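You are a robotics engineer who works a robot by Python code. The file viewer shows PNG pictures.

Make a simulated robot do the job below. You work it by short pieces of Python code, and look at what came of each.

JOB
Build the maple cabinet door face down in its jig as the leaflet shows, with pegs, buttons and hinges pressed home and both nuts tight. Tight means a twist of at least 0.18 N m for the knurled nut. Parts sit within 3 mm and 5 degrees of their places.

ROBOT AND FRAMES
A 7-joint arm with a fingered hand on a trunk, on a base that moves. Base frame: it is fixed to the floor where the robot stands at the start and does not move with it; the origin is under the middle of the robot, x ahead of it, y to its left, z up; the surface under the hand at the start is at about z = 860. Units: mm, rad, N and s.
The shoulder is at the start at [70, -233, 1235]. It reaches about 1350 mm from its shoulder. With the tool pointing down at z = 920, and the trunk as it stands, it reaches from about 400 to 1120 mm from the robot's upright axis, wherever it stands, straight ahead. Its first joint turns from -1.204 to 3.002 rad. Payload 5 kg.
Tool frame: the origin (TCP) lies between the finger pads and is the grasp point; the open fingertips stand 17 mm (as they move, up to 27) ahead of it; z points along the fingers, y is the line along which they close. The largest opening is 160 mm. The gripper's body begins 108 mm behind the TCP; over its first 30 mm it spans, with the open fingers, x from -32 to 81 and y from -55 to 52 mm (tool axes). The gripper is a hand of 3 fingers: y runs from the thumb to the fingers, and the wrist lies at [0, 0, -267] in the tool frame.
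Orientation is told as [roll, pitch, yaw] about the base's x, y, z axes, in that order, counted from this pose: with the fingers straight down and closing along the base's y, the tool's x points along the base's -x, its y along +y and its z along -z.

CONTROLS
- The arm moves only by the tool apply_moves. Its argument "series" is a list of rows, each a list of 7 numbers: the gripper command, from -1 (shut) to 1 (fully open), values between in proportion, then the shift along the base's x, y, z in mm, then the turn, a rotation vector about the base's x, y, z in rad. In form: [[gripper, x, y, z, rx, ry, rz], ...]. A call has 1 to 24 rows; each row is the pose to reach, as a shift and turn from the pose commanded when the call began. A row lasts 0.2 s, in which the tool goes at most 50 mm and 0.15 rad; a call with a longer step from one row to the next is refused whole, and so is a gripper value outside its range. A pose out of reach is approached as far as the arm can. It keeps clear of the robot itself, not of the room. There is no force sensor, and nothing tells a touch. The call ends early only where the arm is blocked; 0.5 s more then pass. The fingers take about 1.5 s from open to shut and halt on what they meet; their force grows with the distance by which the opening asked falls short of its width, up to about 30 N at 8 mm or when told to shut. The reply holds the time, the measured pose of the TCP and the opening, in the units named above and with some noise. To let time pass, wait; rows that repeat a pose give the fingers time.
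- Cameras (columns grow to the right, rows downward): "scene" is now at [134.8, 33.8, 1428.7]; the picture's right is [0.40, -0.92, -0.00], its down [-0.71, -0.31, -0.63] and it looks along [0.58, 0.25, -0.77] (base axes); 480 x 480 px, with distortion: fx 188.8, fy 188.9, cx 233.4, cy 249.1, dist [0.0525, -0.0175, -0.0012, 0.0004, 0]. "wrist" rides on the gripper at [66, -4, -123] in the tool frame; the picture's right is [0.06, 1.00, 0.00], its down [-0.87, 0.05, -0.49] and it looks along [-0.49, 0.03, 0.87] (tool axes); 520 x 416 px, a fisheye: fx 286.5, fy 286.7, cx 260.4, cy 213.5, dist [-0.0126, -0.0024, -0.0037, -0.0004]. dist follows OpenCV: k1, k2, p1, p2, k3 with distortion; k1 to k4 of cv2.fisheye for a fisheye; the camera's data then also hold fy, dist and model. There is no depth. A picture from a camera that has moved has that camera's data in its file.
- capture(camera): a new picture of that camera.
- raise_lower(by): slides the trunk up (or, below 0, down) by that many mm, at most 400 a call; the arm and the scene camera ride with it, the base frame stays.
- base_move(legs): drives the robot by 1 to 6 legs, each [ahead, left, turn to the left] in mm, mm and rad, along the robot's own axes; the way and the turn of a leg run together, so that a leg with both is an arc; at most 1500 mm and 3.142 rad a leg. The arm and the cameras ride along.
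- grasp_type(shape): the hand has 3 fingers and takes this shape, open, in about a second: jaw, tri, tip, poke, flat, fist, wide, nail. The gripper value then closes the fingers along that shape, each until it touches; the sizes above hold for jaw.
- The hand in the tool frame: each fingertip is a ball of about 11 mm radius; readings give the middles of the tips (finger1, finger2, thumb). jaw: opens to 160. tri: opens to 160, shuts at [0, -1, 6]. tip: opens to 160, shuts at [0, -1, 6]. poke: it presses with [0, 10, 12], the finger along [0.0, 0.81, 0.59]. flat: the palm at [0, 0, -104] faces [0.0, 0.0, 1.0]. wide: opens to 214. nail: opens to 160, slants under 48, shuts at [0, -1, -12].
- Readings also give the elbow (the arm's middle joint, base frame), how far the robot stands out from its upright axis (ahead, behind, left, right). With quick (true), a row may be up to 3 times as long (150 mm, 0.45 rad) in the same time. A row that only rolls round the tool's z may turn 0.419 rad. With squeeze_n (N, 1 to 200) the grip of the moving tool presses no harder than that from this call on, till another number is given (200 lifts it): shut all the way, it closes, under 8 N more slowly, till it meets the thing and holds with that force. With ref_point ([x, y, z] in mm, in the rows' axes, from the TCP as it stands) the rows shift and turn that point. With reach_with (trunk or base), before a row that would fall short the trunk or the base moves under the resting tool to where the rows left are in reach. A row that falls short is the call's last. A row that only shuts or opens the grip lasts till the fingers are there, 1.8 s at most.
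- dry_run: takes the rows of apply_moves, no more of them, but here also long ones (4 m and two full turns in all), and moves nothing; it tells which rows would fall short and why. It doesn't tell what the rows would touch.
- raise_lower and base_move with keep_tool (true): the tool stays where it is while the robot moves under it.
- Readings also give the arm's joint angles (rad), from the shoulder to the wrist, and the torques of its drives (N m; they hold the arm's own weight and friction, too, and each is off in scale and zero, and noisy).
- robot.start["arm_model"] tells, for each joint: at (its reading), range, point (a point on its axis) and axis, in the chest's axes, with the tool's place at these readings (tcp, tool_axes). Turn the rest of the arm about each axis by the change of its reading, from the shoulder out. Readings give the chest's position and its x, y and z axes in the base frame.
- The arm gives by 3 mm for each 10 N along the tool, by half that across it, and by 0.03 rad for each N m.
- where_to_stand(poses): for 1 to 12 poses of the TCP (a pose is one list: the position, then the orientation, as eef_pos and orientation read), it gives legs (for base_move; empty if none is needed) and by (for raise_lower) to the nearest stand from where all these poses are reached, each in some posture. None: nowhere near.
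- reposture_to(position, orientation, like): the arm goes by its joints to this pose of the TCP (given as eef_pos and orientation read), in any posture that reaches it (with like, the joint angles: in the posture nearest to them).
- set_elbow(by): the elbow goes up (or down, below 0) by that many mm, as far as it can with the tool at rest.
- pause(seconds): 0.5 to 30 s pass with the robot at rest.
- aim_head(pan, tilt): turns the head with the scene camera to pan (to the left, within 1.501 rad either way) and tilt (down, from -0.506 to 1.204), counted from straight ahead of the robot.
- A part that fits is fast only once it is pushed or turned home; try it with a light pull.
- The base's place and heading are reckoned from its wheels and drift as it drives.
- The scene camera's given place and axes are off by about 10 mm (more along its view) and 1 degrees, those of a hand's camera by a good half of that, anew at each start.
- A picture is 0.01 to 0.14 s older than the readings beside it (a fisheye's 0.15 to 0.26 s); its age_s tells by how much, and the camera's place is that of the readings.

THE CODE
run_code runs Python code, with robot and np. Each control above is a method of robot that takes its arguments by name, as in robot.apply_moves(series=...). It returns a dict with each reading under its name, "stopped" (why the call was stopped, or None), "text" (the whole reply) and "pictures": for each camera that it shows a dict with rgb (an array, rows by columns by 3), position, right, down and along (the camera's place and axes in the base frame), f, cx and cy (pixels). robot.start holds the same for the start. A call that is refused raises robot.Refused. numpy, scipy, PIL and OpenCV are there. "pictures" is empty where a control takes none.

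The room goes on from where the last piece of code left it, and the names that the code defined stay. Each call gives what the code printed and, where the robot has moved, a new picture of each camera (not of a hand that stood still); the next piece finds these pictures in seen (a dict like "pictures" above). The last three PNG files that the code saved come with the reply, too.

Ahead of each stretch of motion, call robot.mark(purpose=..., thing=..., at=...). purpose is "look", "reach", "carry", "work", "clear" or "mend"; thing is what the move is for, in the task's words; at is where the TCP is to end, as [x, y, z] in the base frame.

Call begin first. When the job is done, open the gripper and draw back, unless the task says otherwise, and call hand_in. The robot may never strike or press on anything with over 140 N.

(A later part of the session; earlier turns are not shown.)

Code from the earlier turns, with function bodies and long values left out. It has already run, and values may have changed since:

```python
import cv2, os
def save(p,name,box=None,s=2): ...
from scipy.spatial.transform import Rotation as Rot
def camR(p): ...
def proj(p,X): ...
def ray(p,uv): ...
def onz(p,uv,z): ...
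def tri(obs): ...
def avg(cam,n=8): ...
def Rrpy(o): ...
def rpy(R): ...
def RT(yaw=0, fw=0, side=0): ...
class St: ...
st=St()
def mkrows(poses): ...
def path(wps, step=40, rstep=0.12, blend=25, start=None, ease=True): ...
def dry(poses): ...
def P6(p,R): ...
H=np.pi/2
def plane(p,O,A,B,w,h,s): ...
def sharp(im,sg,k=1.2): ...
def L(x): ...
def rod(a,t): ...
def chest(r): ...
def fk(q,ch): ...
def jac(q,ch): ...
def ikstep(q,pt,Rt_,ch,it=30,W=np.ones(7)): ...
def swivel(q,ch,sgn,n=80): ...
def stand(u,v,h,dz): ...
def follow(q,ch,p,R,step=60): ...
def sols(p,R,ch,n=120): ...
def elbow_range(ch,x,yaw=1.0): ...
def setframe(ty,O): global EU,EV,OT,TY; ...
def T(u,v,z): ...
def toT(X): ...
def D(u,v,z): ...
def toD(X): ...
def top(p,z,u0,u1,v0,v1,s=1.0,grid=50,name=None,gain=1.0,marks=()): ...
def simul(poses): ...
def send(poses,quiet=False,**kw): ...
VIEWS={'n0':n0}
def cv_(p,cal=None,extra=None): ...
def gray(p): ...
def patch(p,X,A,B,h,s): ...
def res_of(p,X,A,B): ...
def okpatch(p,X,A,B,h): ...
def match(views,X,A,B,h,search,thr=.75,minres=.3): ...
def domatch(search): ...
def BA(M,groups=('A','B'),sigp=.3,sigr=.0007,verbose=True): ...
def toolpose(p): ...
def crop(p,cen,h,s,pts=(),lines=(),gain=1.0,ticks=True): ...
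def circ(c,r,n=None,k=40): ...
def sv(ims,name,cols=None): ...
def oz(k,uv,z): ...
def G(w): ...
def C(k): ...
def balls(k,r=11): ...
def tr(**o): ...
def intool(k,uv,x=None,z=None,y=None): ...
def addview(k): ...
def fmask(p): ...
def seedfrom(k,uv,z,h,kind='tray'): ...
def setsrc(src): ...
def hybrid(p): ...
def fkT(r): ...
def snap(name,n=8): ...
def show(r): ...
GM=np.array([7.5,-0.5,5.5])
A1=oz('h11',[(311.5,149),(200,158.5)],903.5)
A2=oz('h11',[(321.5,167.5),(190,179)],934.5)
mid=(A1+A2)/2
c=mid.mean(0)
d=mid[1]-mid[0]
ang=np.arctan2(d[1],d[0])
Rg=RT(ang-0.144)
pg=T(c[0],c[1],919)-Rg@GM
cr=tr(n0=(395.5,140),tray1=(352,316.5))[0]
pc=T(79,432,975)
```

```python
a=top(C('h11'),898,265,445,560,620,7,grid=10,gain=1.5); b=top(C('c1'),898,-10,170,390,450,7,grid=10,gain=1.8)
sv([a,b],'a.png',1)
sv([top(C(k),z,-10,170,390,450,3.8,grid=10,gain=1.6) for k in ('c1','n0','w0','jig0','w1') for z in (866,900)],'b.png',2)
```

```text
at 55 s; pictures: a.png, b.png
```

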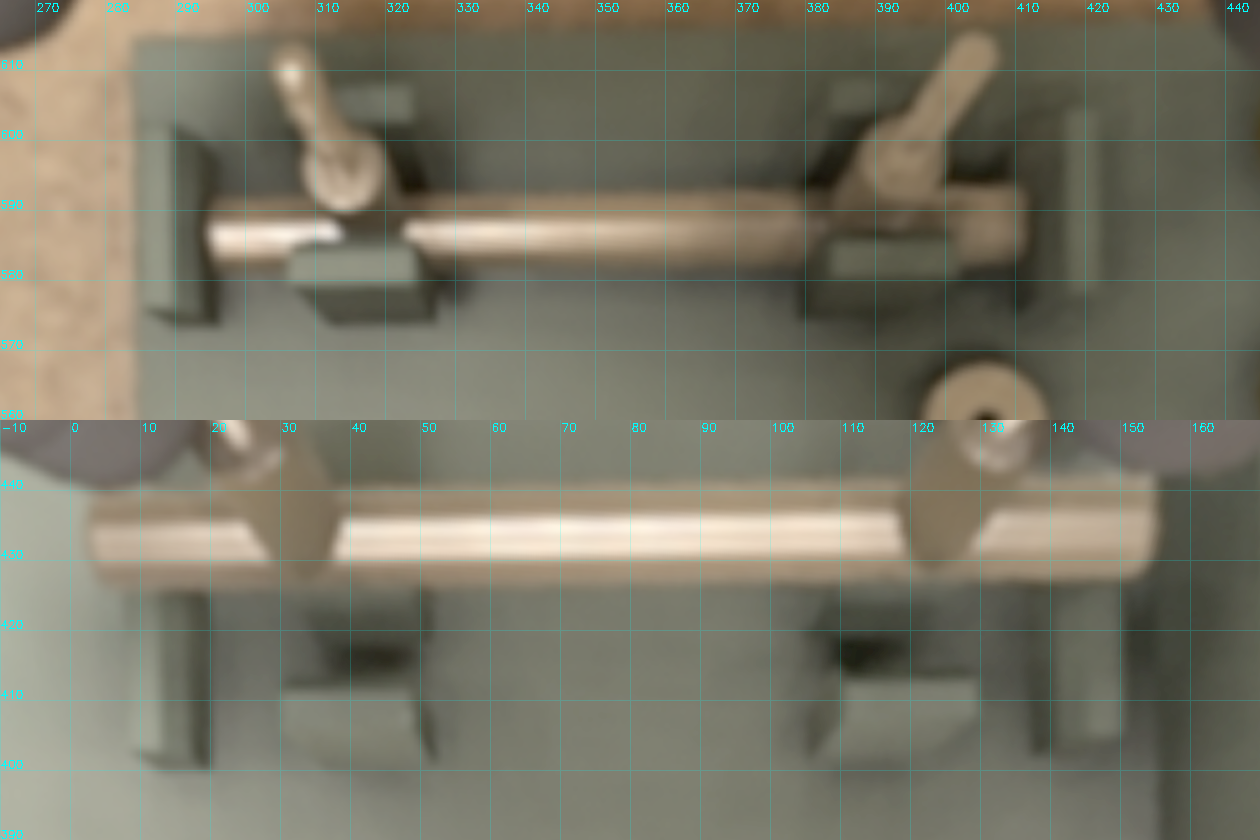

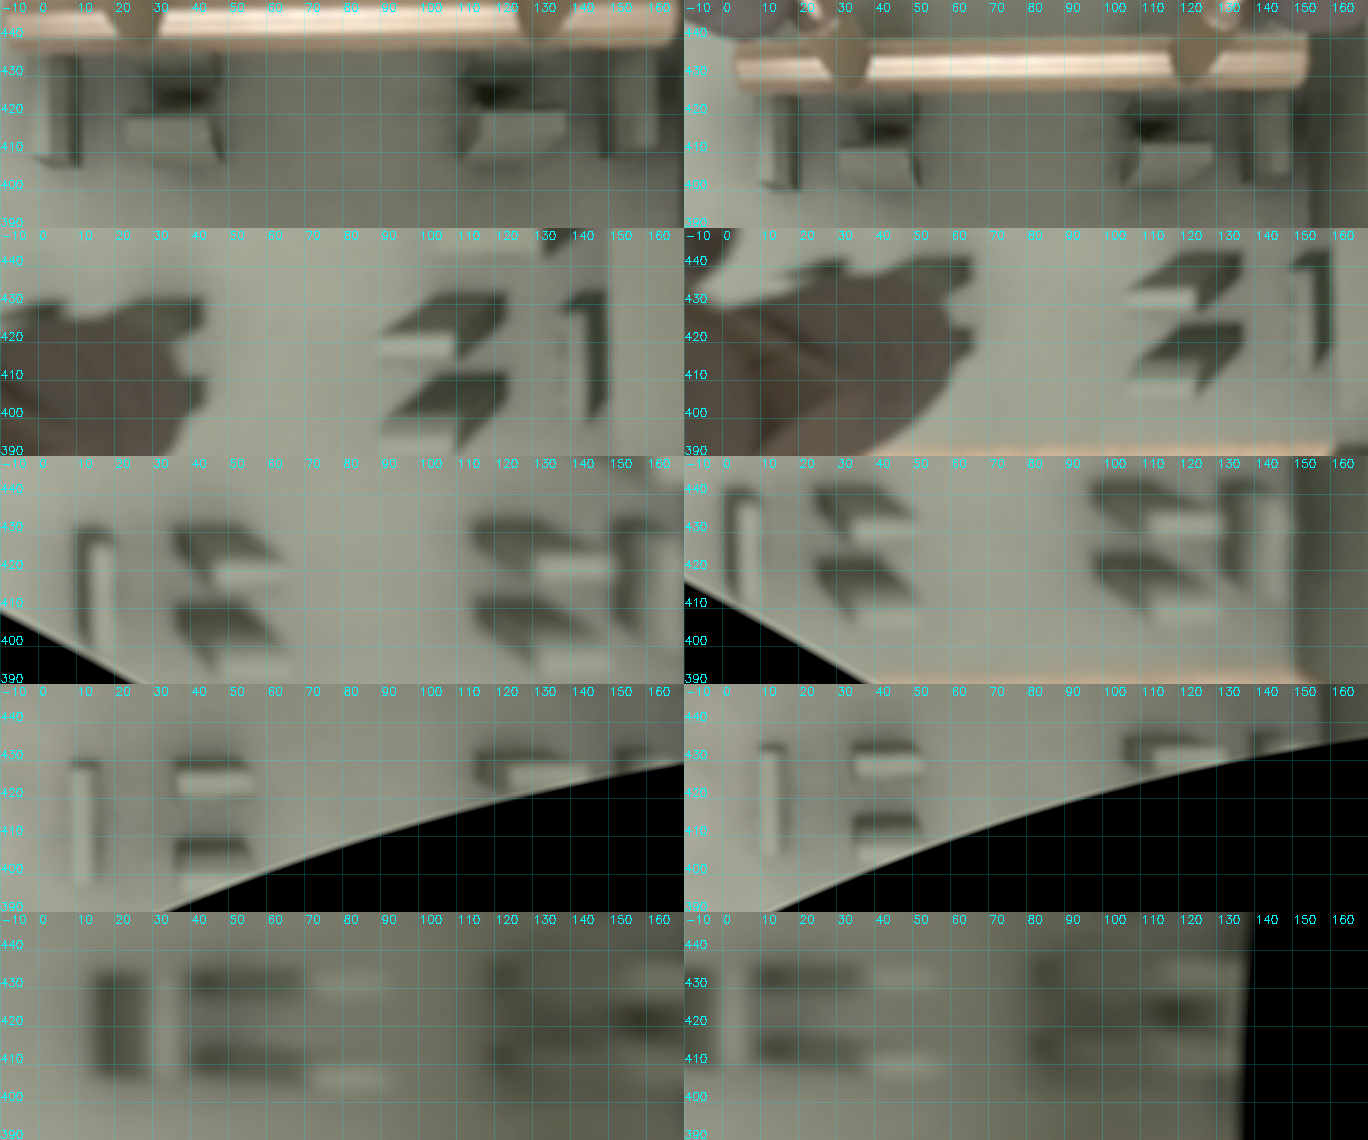

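```python
Rg2=Rot.from_euler('z',.007).as_matrix()@Rg
send(path([(T(80,426.7,968),Rg2,None),(T(80,426.7,942),None,None)],step=10,blend=3)); snap('c2')
sv([crop(C('c2'),(260,170),(170,90),4,gain=1.6),crop(C('h14'),(260,170),(170,90),4,gain=1.6)],'b.png',1)
```

```text
t 56.5 cmd [ 80.  426.7 942. ] read-cmd [1.2 0.2 1.2] fk-cmd [-1.  -3.4  1.4] rot [-5.  4.  2.] w 73.5 elb 390.0 q [ 2.34  0.53 -2.    2.24 -1.16  0.52  1.36] tq [36.47, -6.24, 15.54, -6.89, 0.77, 0.62, 0.2]
c2 cam-cmd [ 0.53 -1.87  1.19] read-cmd [1.22 0.19 1.2 ] fk-cmd [-1.02 -3.4   1.38] tips [[15.1, 47.9, 5.9], [-15.3, 41.7, 6.2], [0.4, -51.2, 5.0]] w 73.5
at 56 s; pictures: scene, wrist, b.png
```

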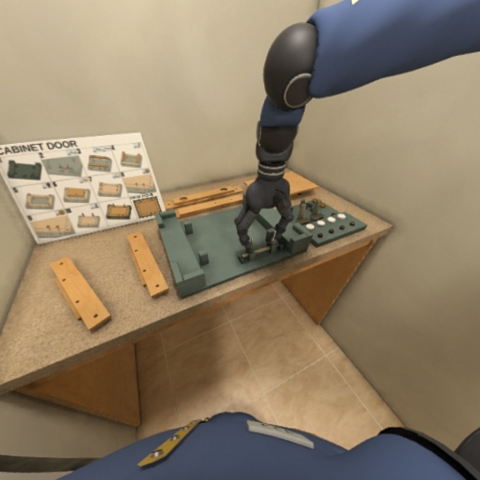

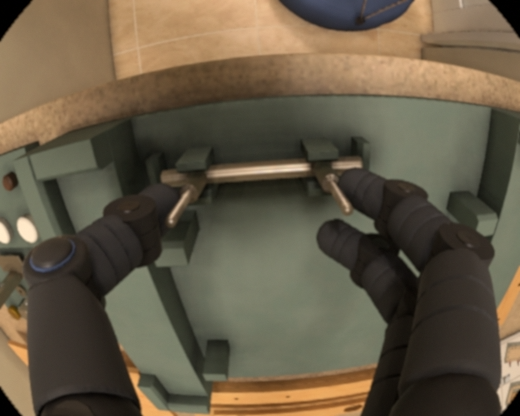

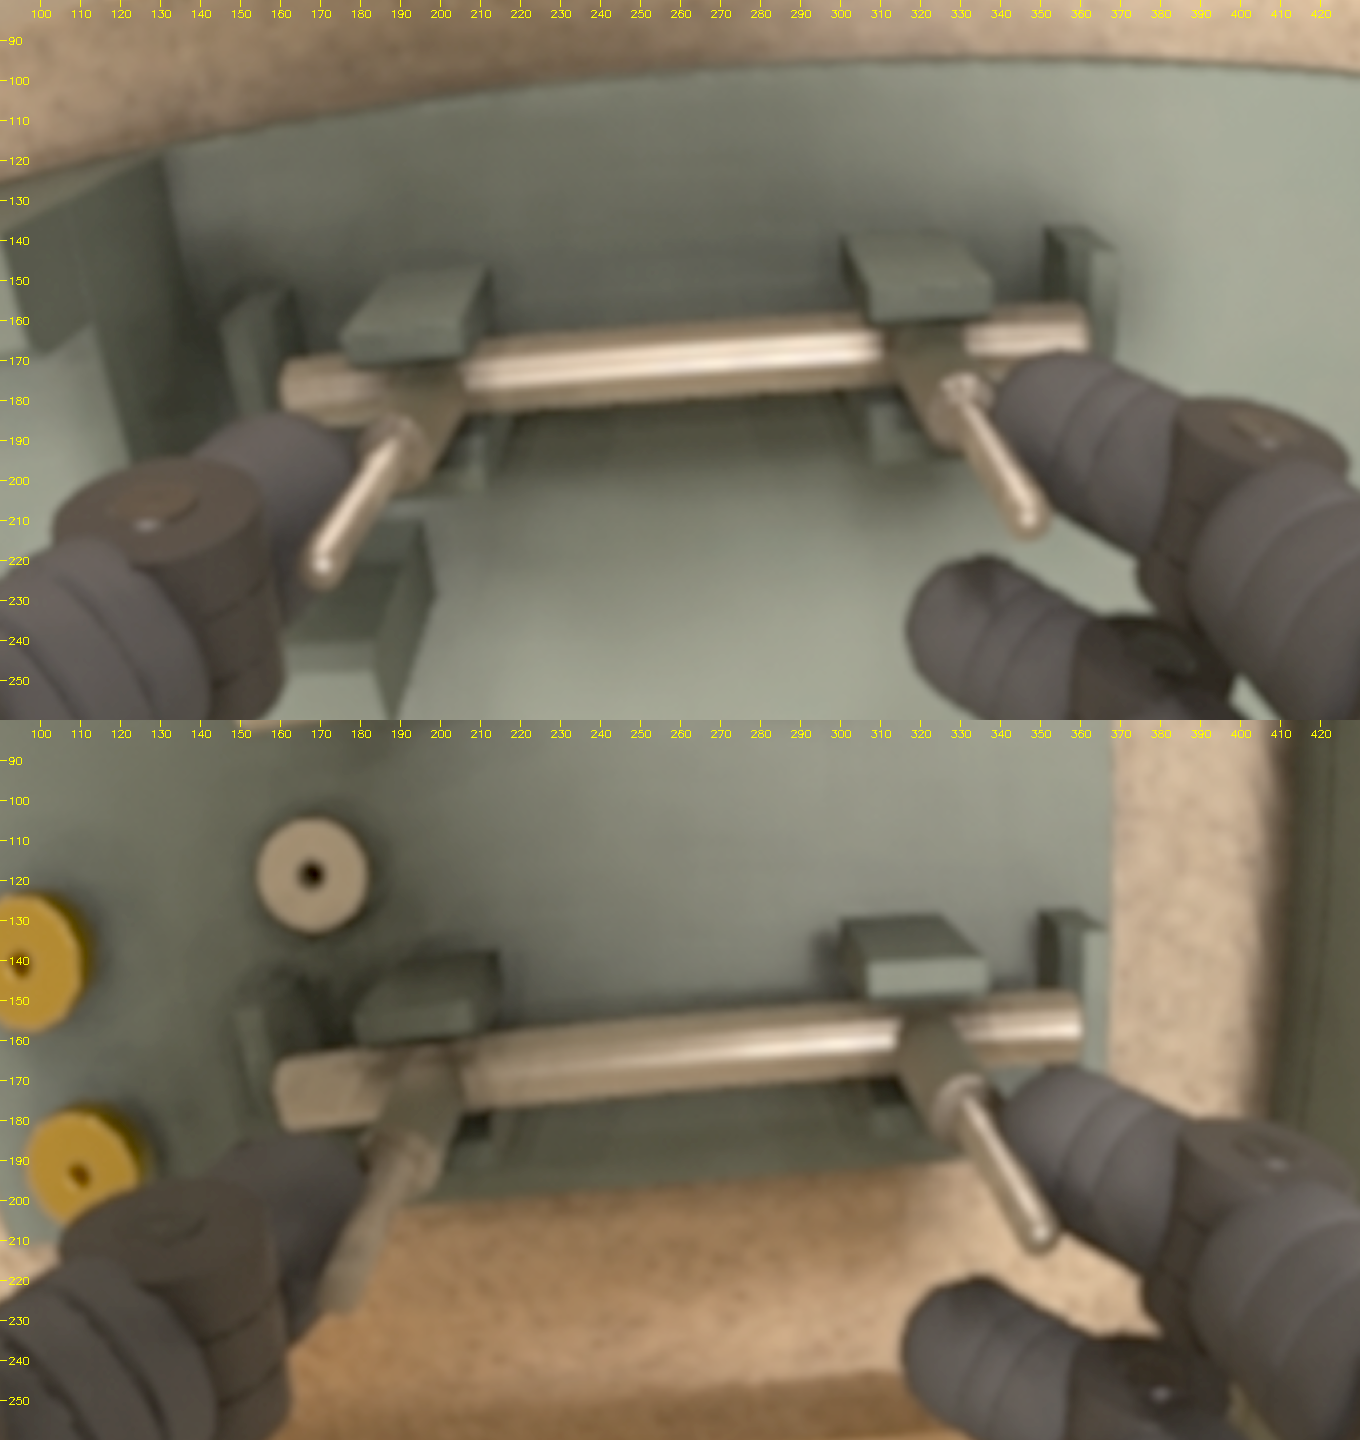

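```python
for z in (898,903):
    print(z,'c2',oz('c2',[(308,160),(338,157.5),(177,171.5),(205.5,169.5)],z)[:,:2].ravel())
    print(z,'c1',oz('c1',[(298.5,133),(324.5,131.5),(186.5,143.5),(213,140)],z)[:,:2].ravel())
    print(z,'h14',oz('h14',[(307,149.5),(336.5,147.5),(179.5,161),(208.5,158.5)],z)[:,:2].ravel())
    print(z,'h13',oz('h13',[(313,159.5),(345,157),(171.5,173),(203.5,170.5)],z)[:,:2].ravel())
    print(z,'h11',oz('h11',[(295.5,135),(322,133.5),(187.5,146),(213,143)],z)[:,:2].ravel())
sv([top(C(k),900,-10,170,370,450,7,grid=10,gain=1.6) for k in ('c1','c2')],'b.png',1)
```

```text
898 c2 [ 48.81 415.62  30.05 414.67 129.74 417.21 111.35 417.58]
898 c1 [ 49.09 412.34  30.45 411.96 128.93 413.24 109.31 412.83]
898 h14 [323.05 586.23 304.59 585.69 401.74 587.06 383.1  587.41]
898 h13 [322.9  585.88 304.86 585.2  401.29 587.25 382.68 587.68]
898 h11 [325.19 584.48 306.45 584.15 401.44 586.01 382.79 585.83]
903 c2 [ 49.62 413.9   31.43 412.98 128.06 415.44 110.24 415.8 ]
903 c1 [ 49.7  411.12  31.54 410.74 127.51 412.   108.39 411.59]
903 h14 [323.82 584.69 305.92 584.17 400.13 585.49 382.06 585.84]
903 h13 [323.78 584.15 306.37 583.49 399.48 585.47 381.51 585.88]
903 h11 [325.76 583.23 307.5  582.91 400.04 584.72 381.87 584.55]
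at 56 s; pictures: b.png
```

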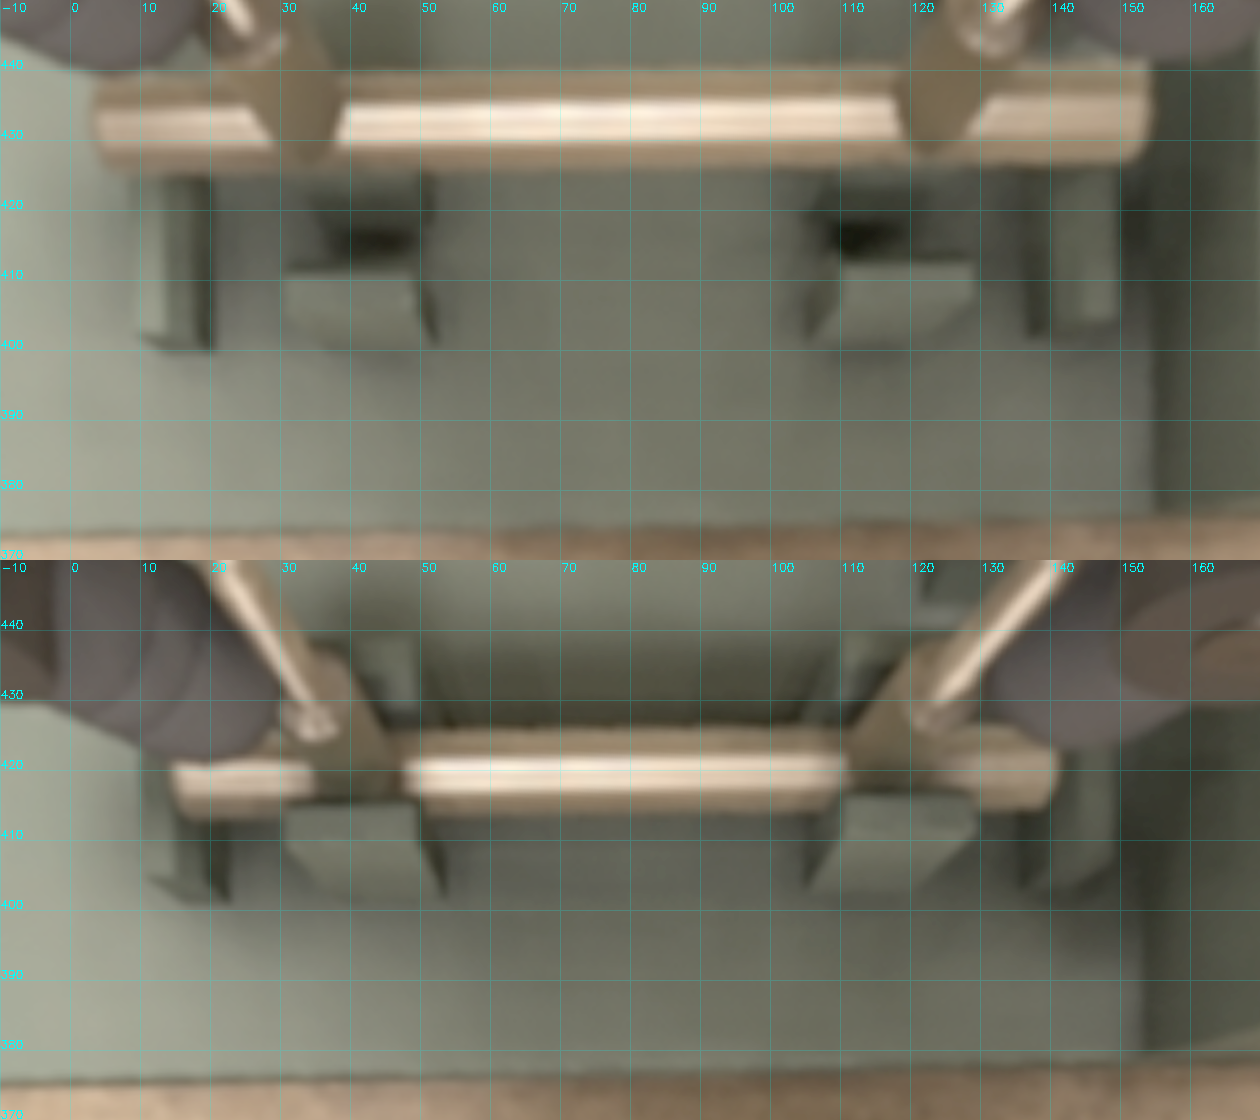

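```python
def rest(s=0.5):
    r=robot.pause(seconds=s); st.last=r; return r
show(rest()); snap('c3')
a=VIEWS['c2']['rgb'].astype(np.float32).mean(2)[40:130,120:400]; b=VIEWS['c3']['rgb'].astype(np.float32).mean(2)[40:130,120:400]
print(cv2.phaseCorrelate(a,b,cv2.createHanningWindow(a.shape[::-1],cv2.CV_32F)))
sv([top(C(k),900,-10,170,370,450,7,grid=10,gain=1.6) for k in ('c2','c3')],'b.png',1)
```

```text
t 57.0 cmd [ 80.  426.7 942. ] read-cmd [1.4 0.3 1.2] fk-cmd [-0.3 -3.4  2.4] rot [-5.  4.  2.] w 72.5 elb 390.0 q [ 2.35  0.53 -2.    2.24 -1.16  0.52  1.36] tq [37.54, -6.47, 15.93, -6.78, 0.91, 0.65, 0.32]
c3 cam-cmd [ 0.61 -1.77  1.09] read-cmd [1.35 0.25 1.2 ] fk-cmd [-0.28 -3.36  2.37] tips [[15.1, 47.9, 5.9], [-15.2, 41.4, 5.8], [-0.2, -49.6, 4.8]] w 72.5
((0.6096722884641395, -0.3588164045593061), 1.015699428393517)
at 57 s; pictures: scene, wrist, b.png
```

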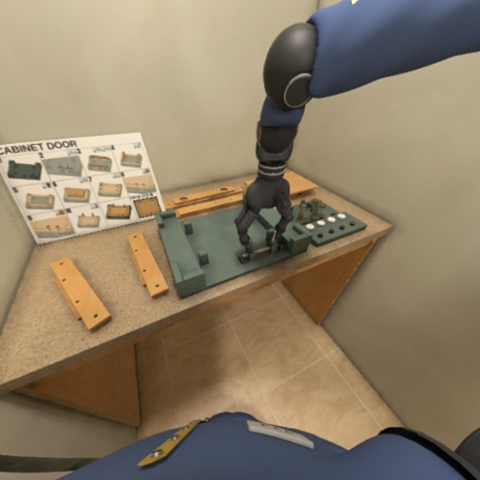

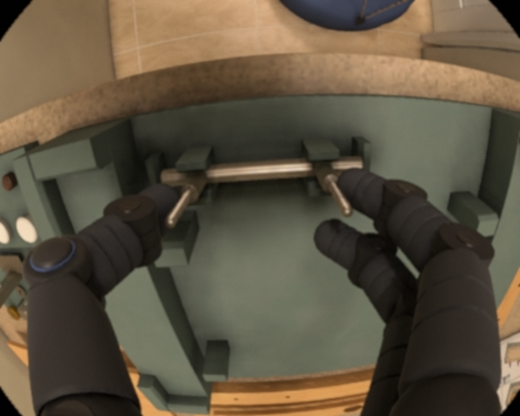

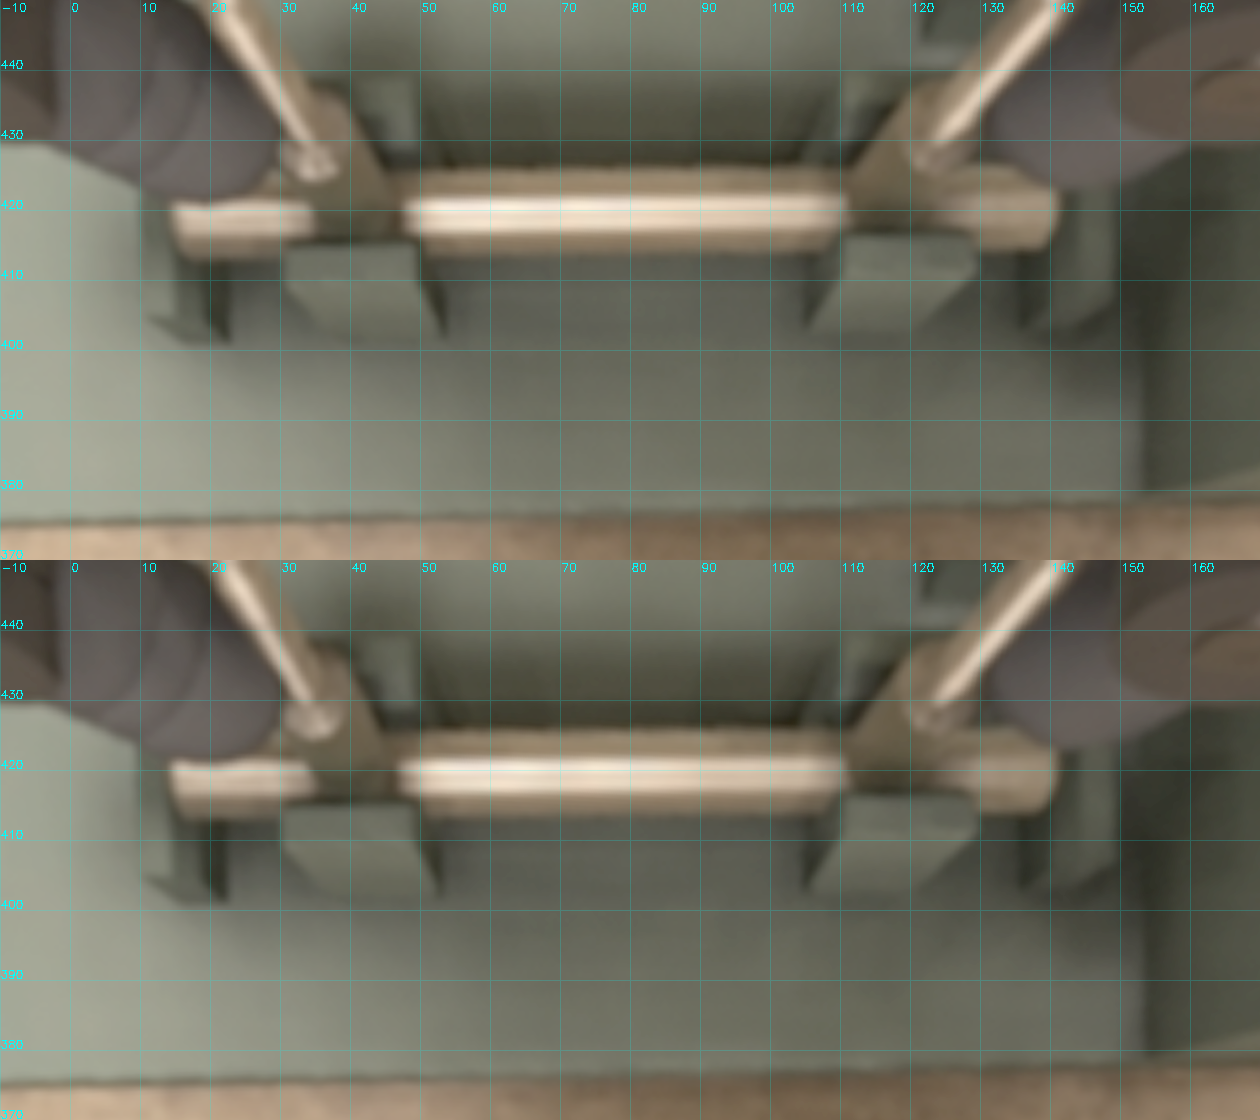

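```python
send([(T(81.3,429.7,940),Rg2,G(72)),(T(81.3,429.9,935),Rg2,G(72)),(T(81.3,429.9,930),Rg2,G(72))]); snap('c4')
sv([crop(C('c4'),(260,170),(170,90),4,gain=1.6),crop(C('h13'),(260,170),(170,90),4,gain=1.6)],'b.png',1)
```

```text
t 58.1 cmd [ 81.3 429.9 930. ] read-cmd [ 0.6 -1.2  1.3] fk-cmd [-0.3 -3.8  2.3] rot [-3.  1.  1.] w 72.6 elb 393.0 q [ 2.33  0.53 -2.    2.24 -1.16  0.49  1.36] tq [38.83, -5.33, 15.53, -7.38, 0.56, 0.02, 0.31]
c4 cam-cmd [ 0.72 -0.77  2.12] read-cmd [ 0.56 -1.22  1.3 ] fk-cmd [-0.35 -3.82  2.26] tips [[15.3, 48.9, 6.1], [-15.2, 41.1, 6.1], [-0.2, -49.6, 4.8]] w 72.6
at 58 s; pictures: scene, wrist, b.png
```

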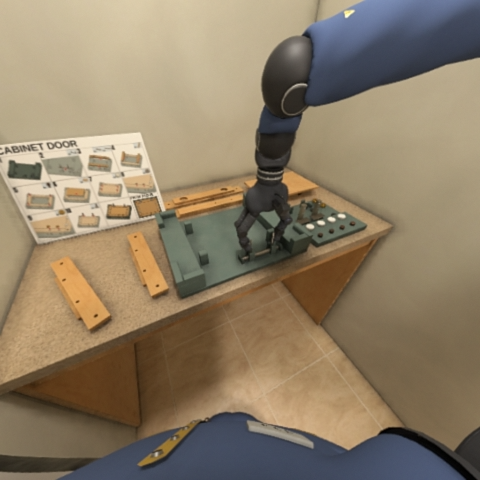

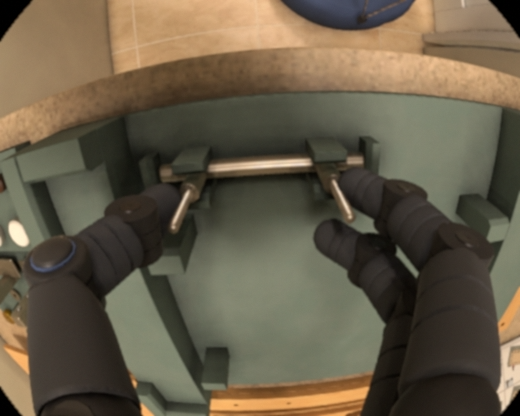

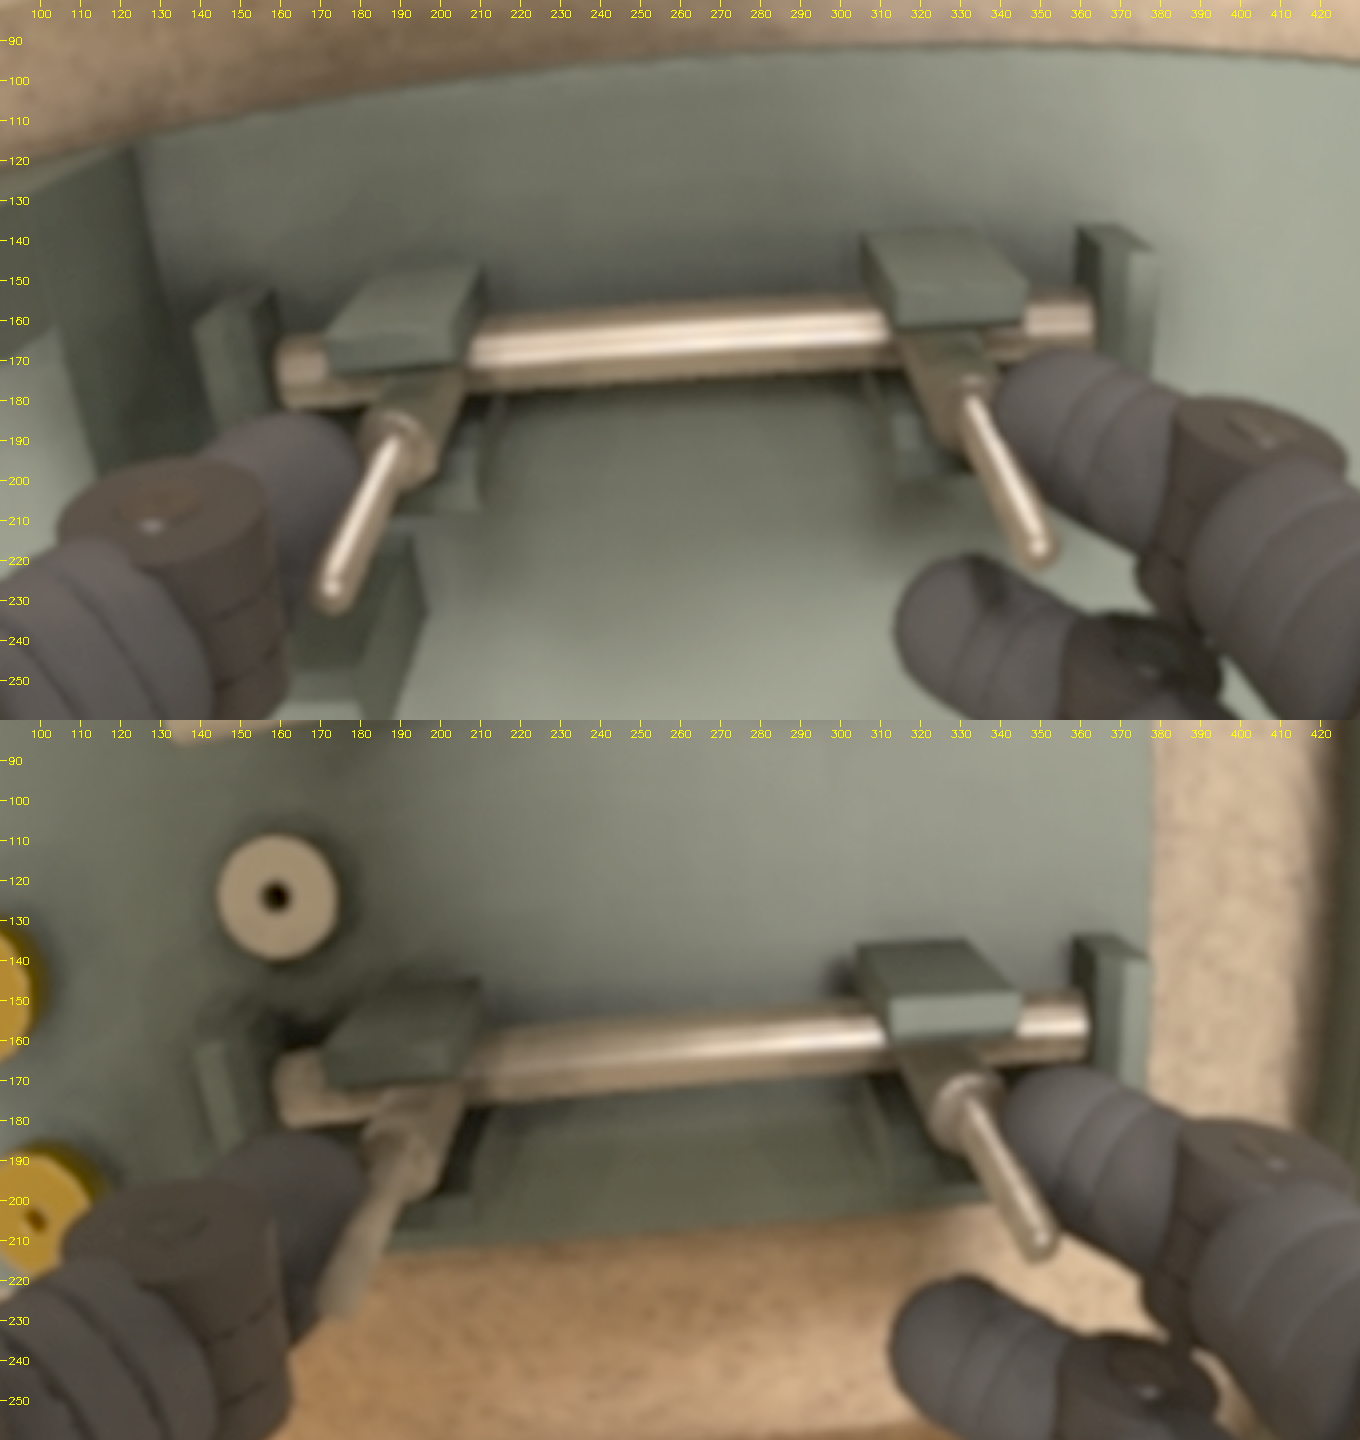

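```python
for dz in (4,6):
    print('bar',oz('c4',[(161,172.5),(362,159.5),(260,166.5)],872+dz)[:,:2].ravel(),'post',oz('c4',[(189,193),(331.5,181.5)],902+dz)[:,:2].ravel(),'tip',oz('c4',[(173,228),(349.7,217)],933+dz)[:,:2].ravel())
print('bar',oz('h13',[(160,172),(361,156),(260,163.5)],872)[:,:2].ravel(),'post',oz('h13',[(190,189),(331.5,177.5)],902)[:,:2].ravel(),'tip',oz('h13',[(174.5,224.5),(349.7,210)],933)[:,:2].ravel())
```

```text
bar [146.08 423.69  11.97 422.95  79.63 425.04] post [119.82 426.87  40.11 424.96] tip [121.7  430.51  38.02 429.86]
bar [145.27 422.98  12.71 422.25  79.59 424.32] post [119.21 425.97  40.62 424.08] tip [120.89 429.3   38.7  428.66]
bar [418.66 594.89 285.93 593.71 352.1  595.43] post [391.07 596.28 313.29 595.33] tip [392.76 600.14 311.71 598.68]
at 58 s; pictures: none, as the robot has not moved
```

```python
p1=T(81,426.2,930)
send([(p1,Rg2,G(72))]*2); snap('c5')
robot.mark(purpose='clear',thing='handle',at=L(T(81,440,990)))
send([(p1,Rg2,G(96))]); rest(); snap('c6')
sv([crop(C(k),(260,180),(170,80),4,gain=1.6) for k in ('c5','c6')],'b.png',1)
```

```text
t 59.0 cmd [ 81.  426.2 930. ] read-cmd [ 0.1 -0.5  1.3] fk-cmd [-0.4 -3.1  1.4] rot [-3.  1.  1.] w 72.6 elb 396.0 q [ 2.33  0.53 -2.    2.24 -1.16  0.49  1.37] tq [38.14, -4.76, 15.75, -7.19, 0.17, 0.49, 0.27]
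c5 cam-cmd [0.38 0.12 0.75] read-cmd [ 0.11 -0.54  1.3 ] fk-cmd [-0.36 -3.15  1.4 ] tips [[15.3, 48.9, 6.1], [-15.2, 41.1, 6.1], [-0.4, -49.2, 5.4]] w 72.6
t 60.1 cmd [ 81.  426.2 930. ] read-cmd [-0.3 -0.9  1. ] fk-cmd [-1.3 -2.9  1.3] rot [-4.  3.  2.] w 94.9 elb 393.0 q [ 2.33  0.54 -2.    2.24 -1.16  0.49  1.37] tq [38.0, -4.4, 15.0, -7.05, 0.01, 0.24, 0.19]
c6 cam-cmd [ 0.06 -0.4   0.42] read-cmd [-0.16 -0.98  1.  ] fk-cmd [-1.27 -2.93  1.29] tips [[14.9, 58.2, 7.3], [-15.0, 58.2, 5.6], [0.2, -58.9, 4.3]] w 94.9
at 61 s; pictures: scene, wrist, b.png
```

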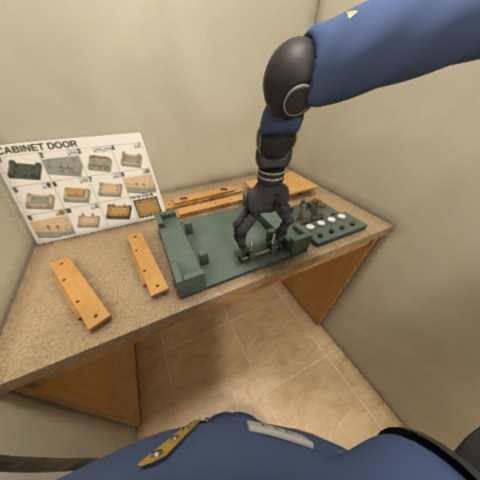

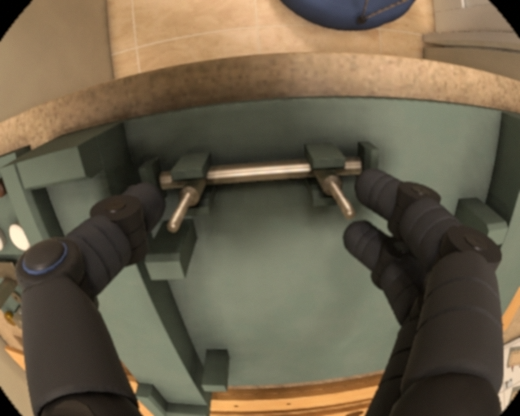

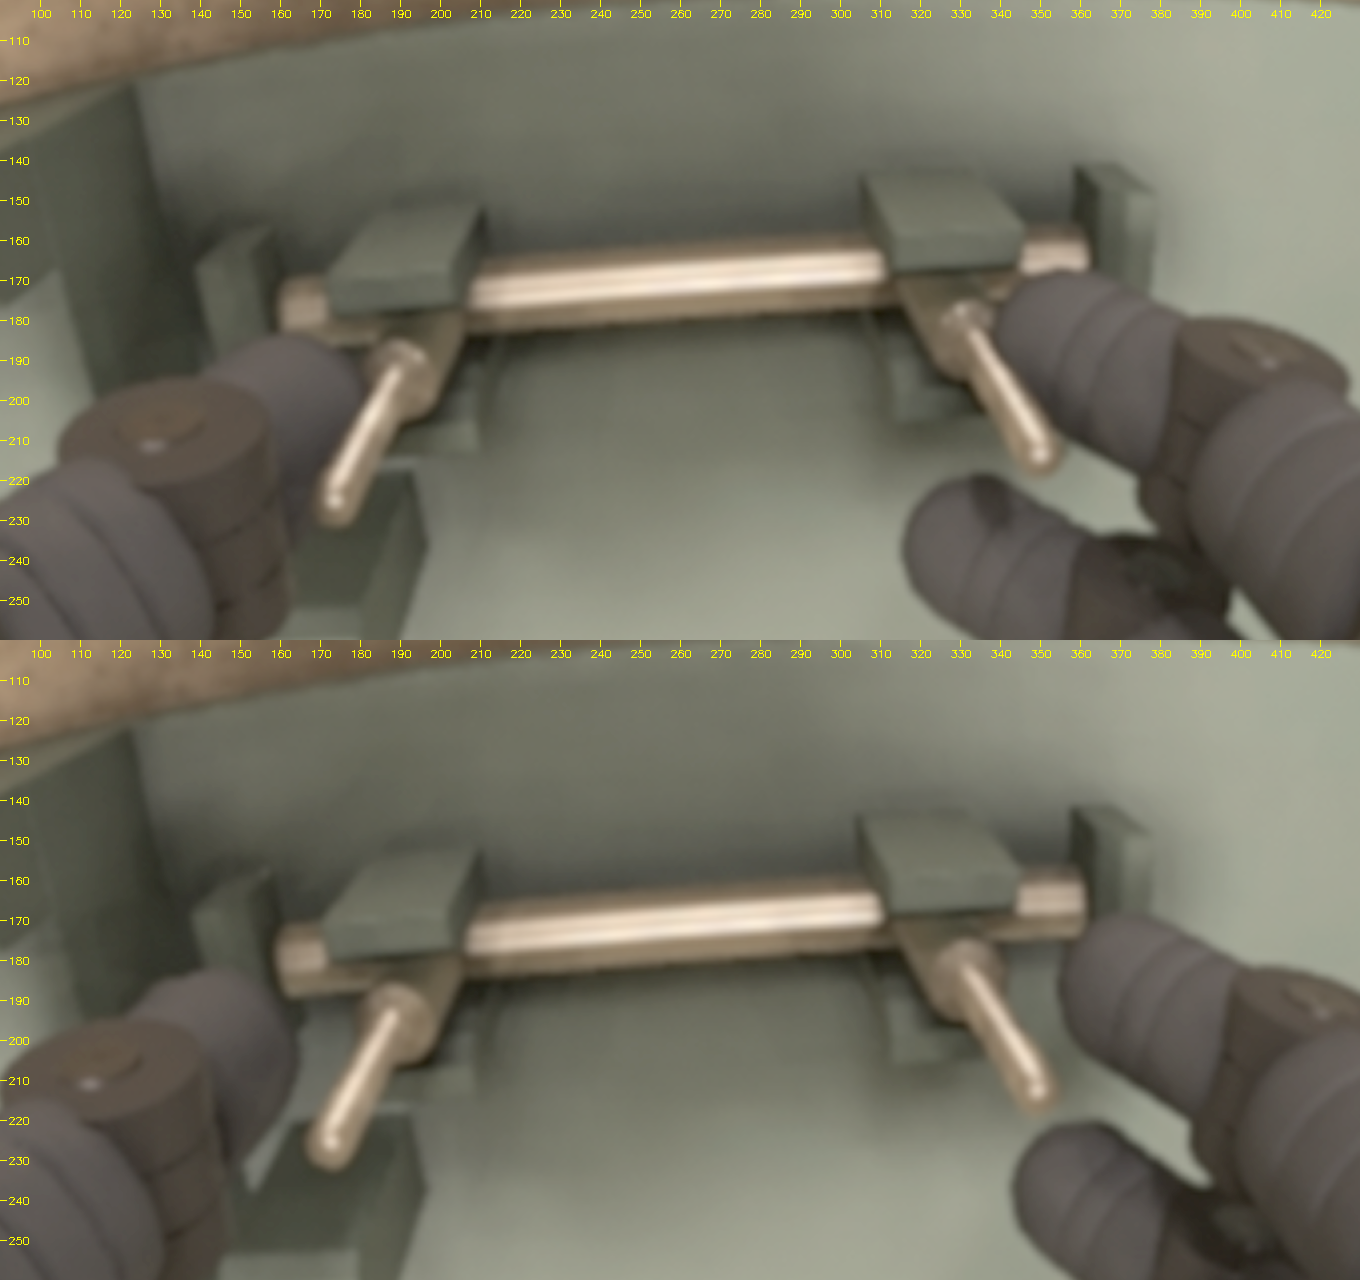

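```python
a=(T(60,570,1040),RT(0.5),G(130)); b=(T(52,775,985),RT(H+.02),G(100))
ps=path([(T(81,426.2,975),Rg2,G(96)),a],step=35,blend=15); 
send(ps[:3],quiet=True)
robot.mark(purpose='reach',thing='handle stile',at=L(T(52,778,880)))
send(ps[3:]); rest(); snap('s0')
send(path([b],step=40)); rest(); snap('s1')
sv([crop(C('s0'),(260,208),(260,208),2.6,gain=1.2)],'a.png')
sv([crop(C('s1'),(260,208),(260,208),2.6,gain=1.0)],'b.png')
```

```text
t 63.9 cmd [  60.  570. 1040.] read-cmd [-0.2  0.1 -1.2] fk-cmd [-0.5 -4.6  1.6] rot [-6.  1.  2.] w 130.2 elb 295.0 q [ 2.41  0.32 -2.06  1.83 -1.19  0.71  0.53] tq [43.08, 0.2, 14.75, -9.19, -0.09, 0.27, 0.25]
s0 cam-cmd [-0.03 -2.55 -1.21] read-cmd [-0.63  0.15 -1.3 ] fk-cmd [-0.39 -4.63  1.25] tips [[15.0, 74.8, 7.7], [-14.7, 75.7, 6.8], [0.4, -78.1, 4.9]] w 130.6
t 67.0 cmd [ 52. 775. 985.] read-cmd [-2.   1.   1.7] fk-cmd [-1.7 -4.4  4.9] rot [-1. -0.  0.] w 100.8 elb 154.0 q [ 2.27 -0.01 -2.29  1.29 -1.07  0.85 -0.75] tq [52.58, 8.99, 11.49, -11.26, 0.06, 0.25, 0.21]
s1 cam-cmd [-2.68  0.8   1.18] read-cmd [-0.8   1.14  1.2 ] fk-cmd [-1.91 -4.09  4.5 ] tips [[15.9, 61.5, 6.7], [-15.4, 60.1, 6.2], [-0.2, -61.7, 5.0]] w 100.8
at 67 s; pictures: scene, wrist, a.png, b.png
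```

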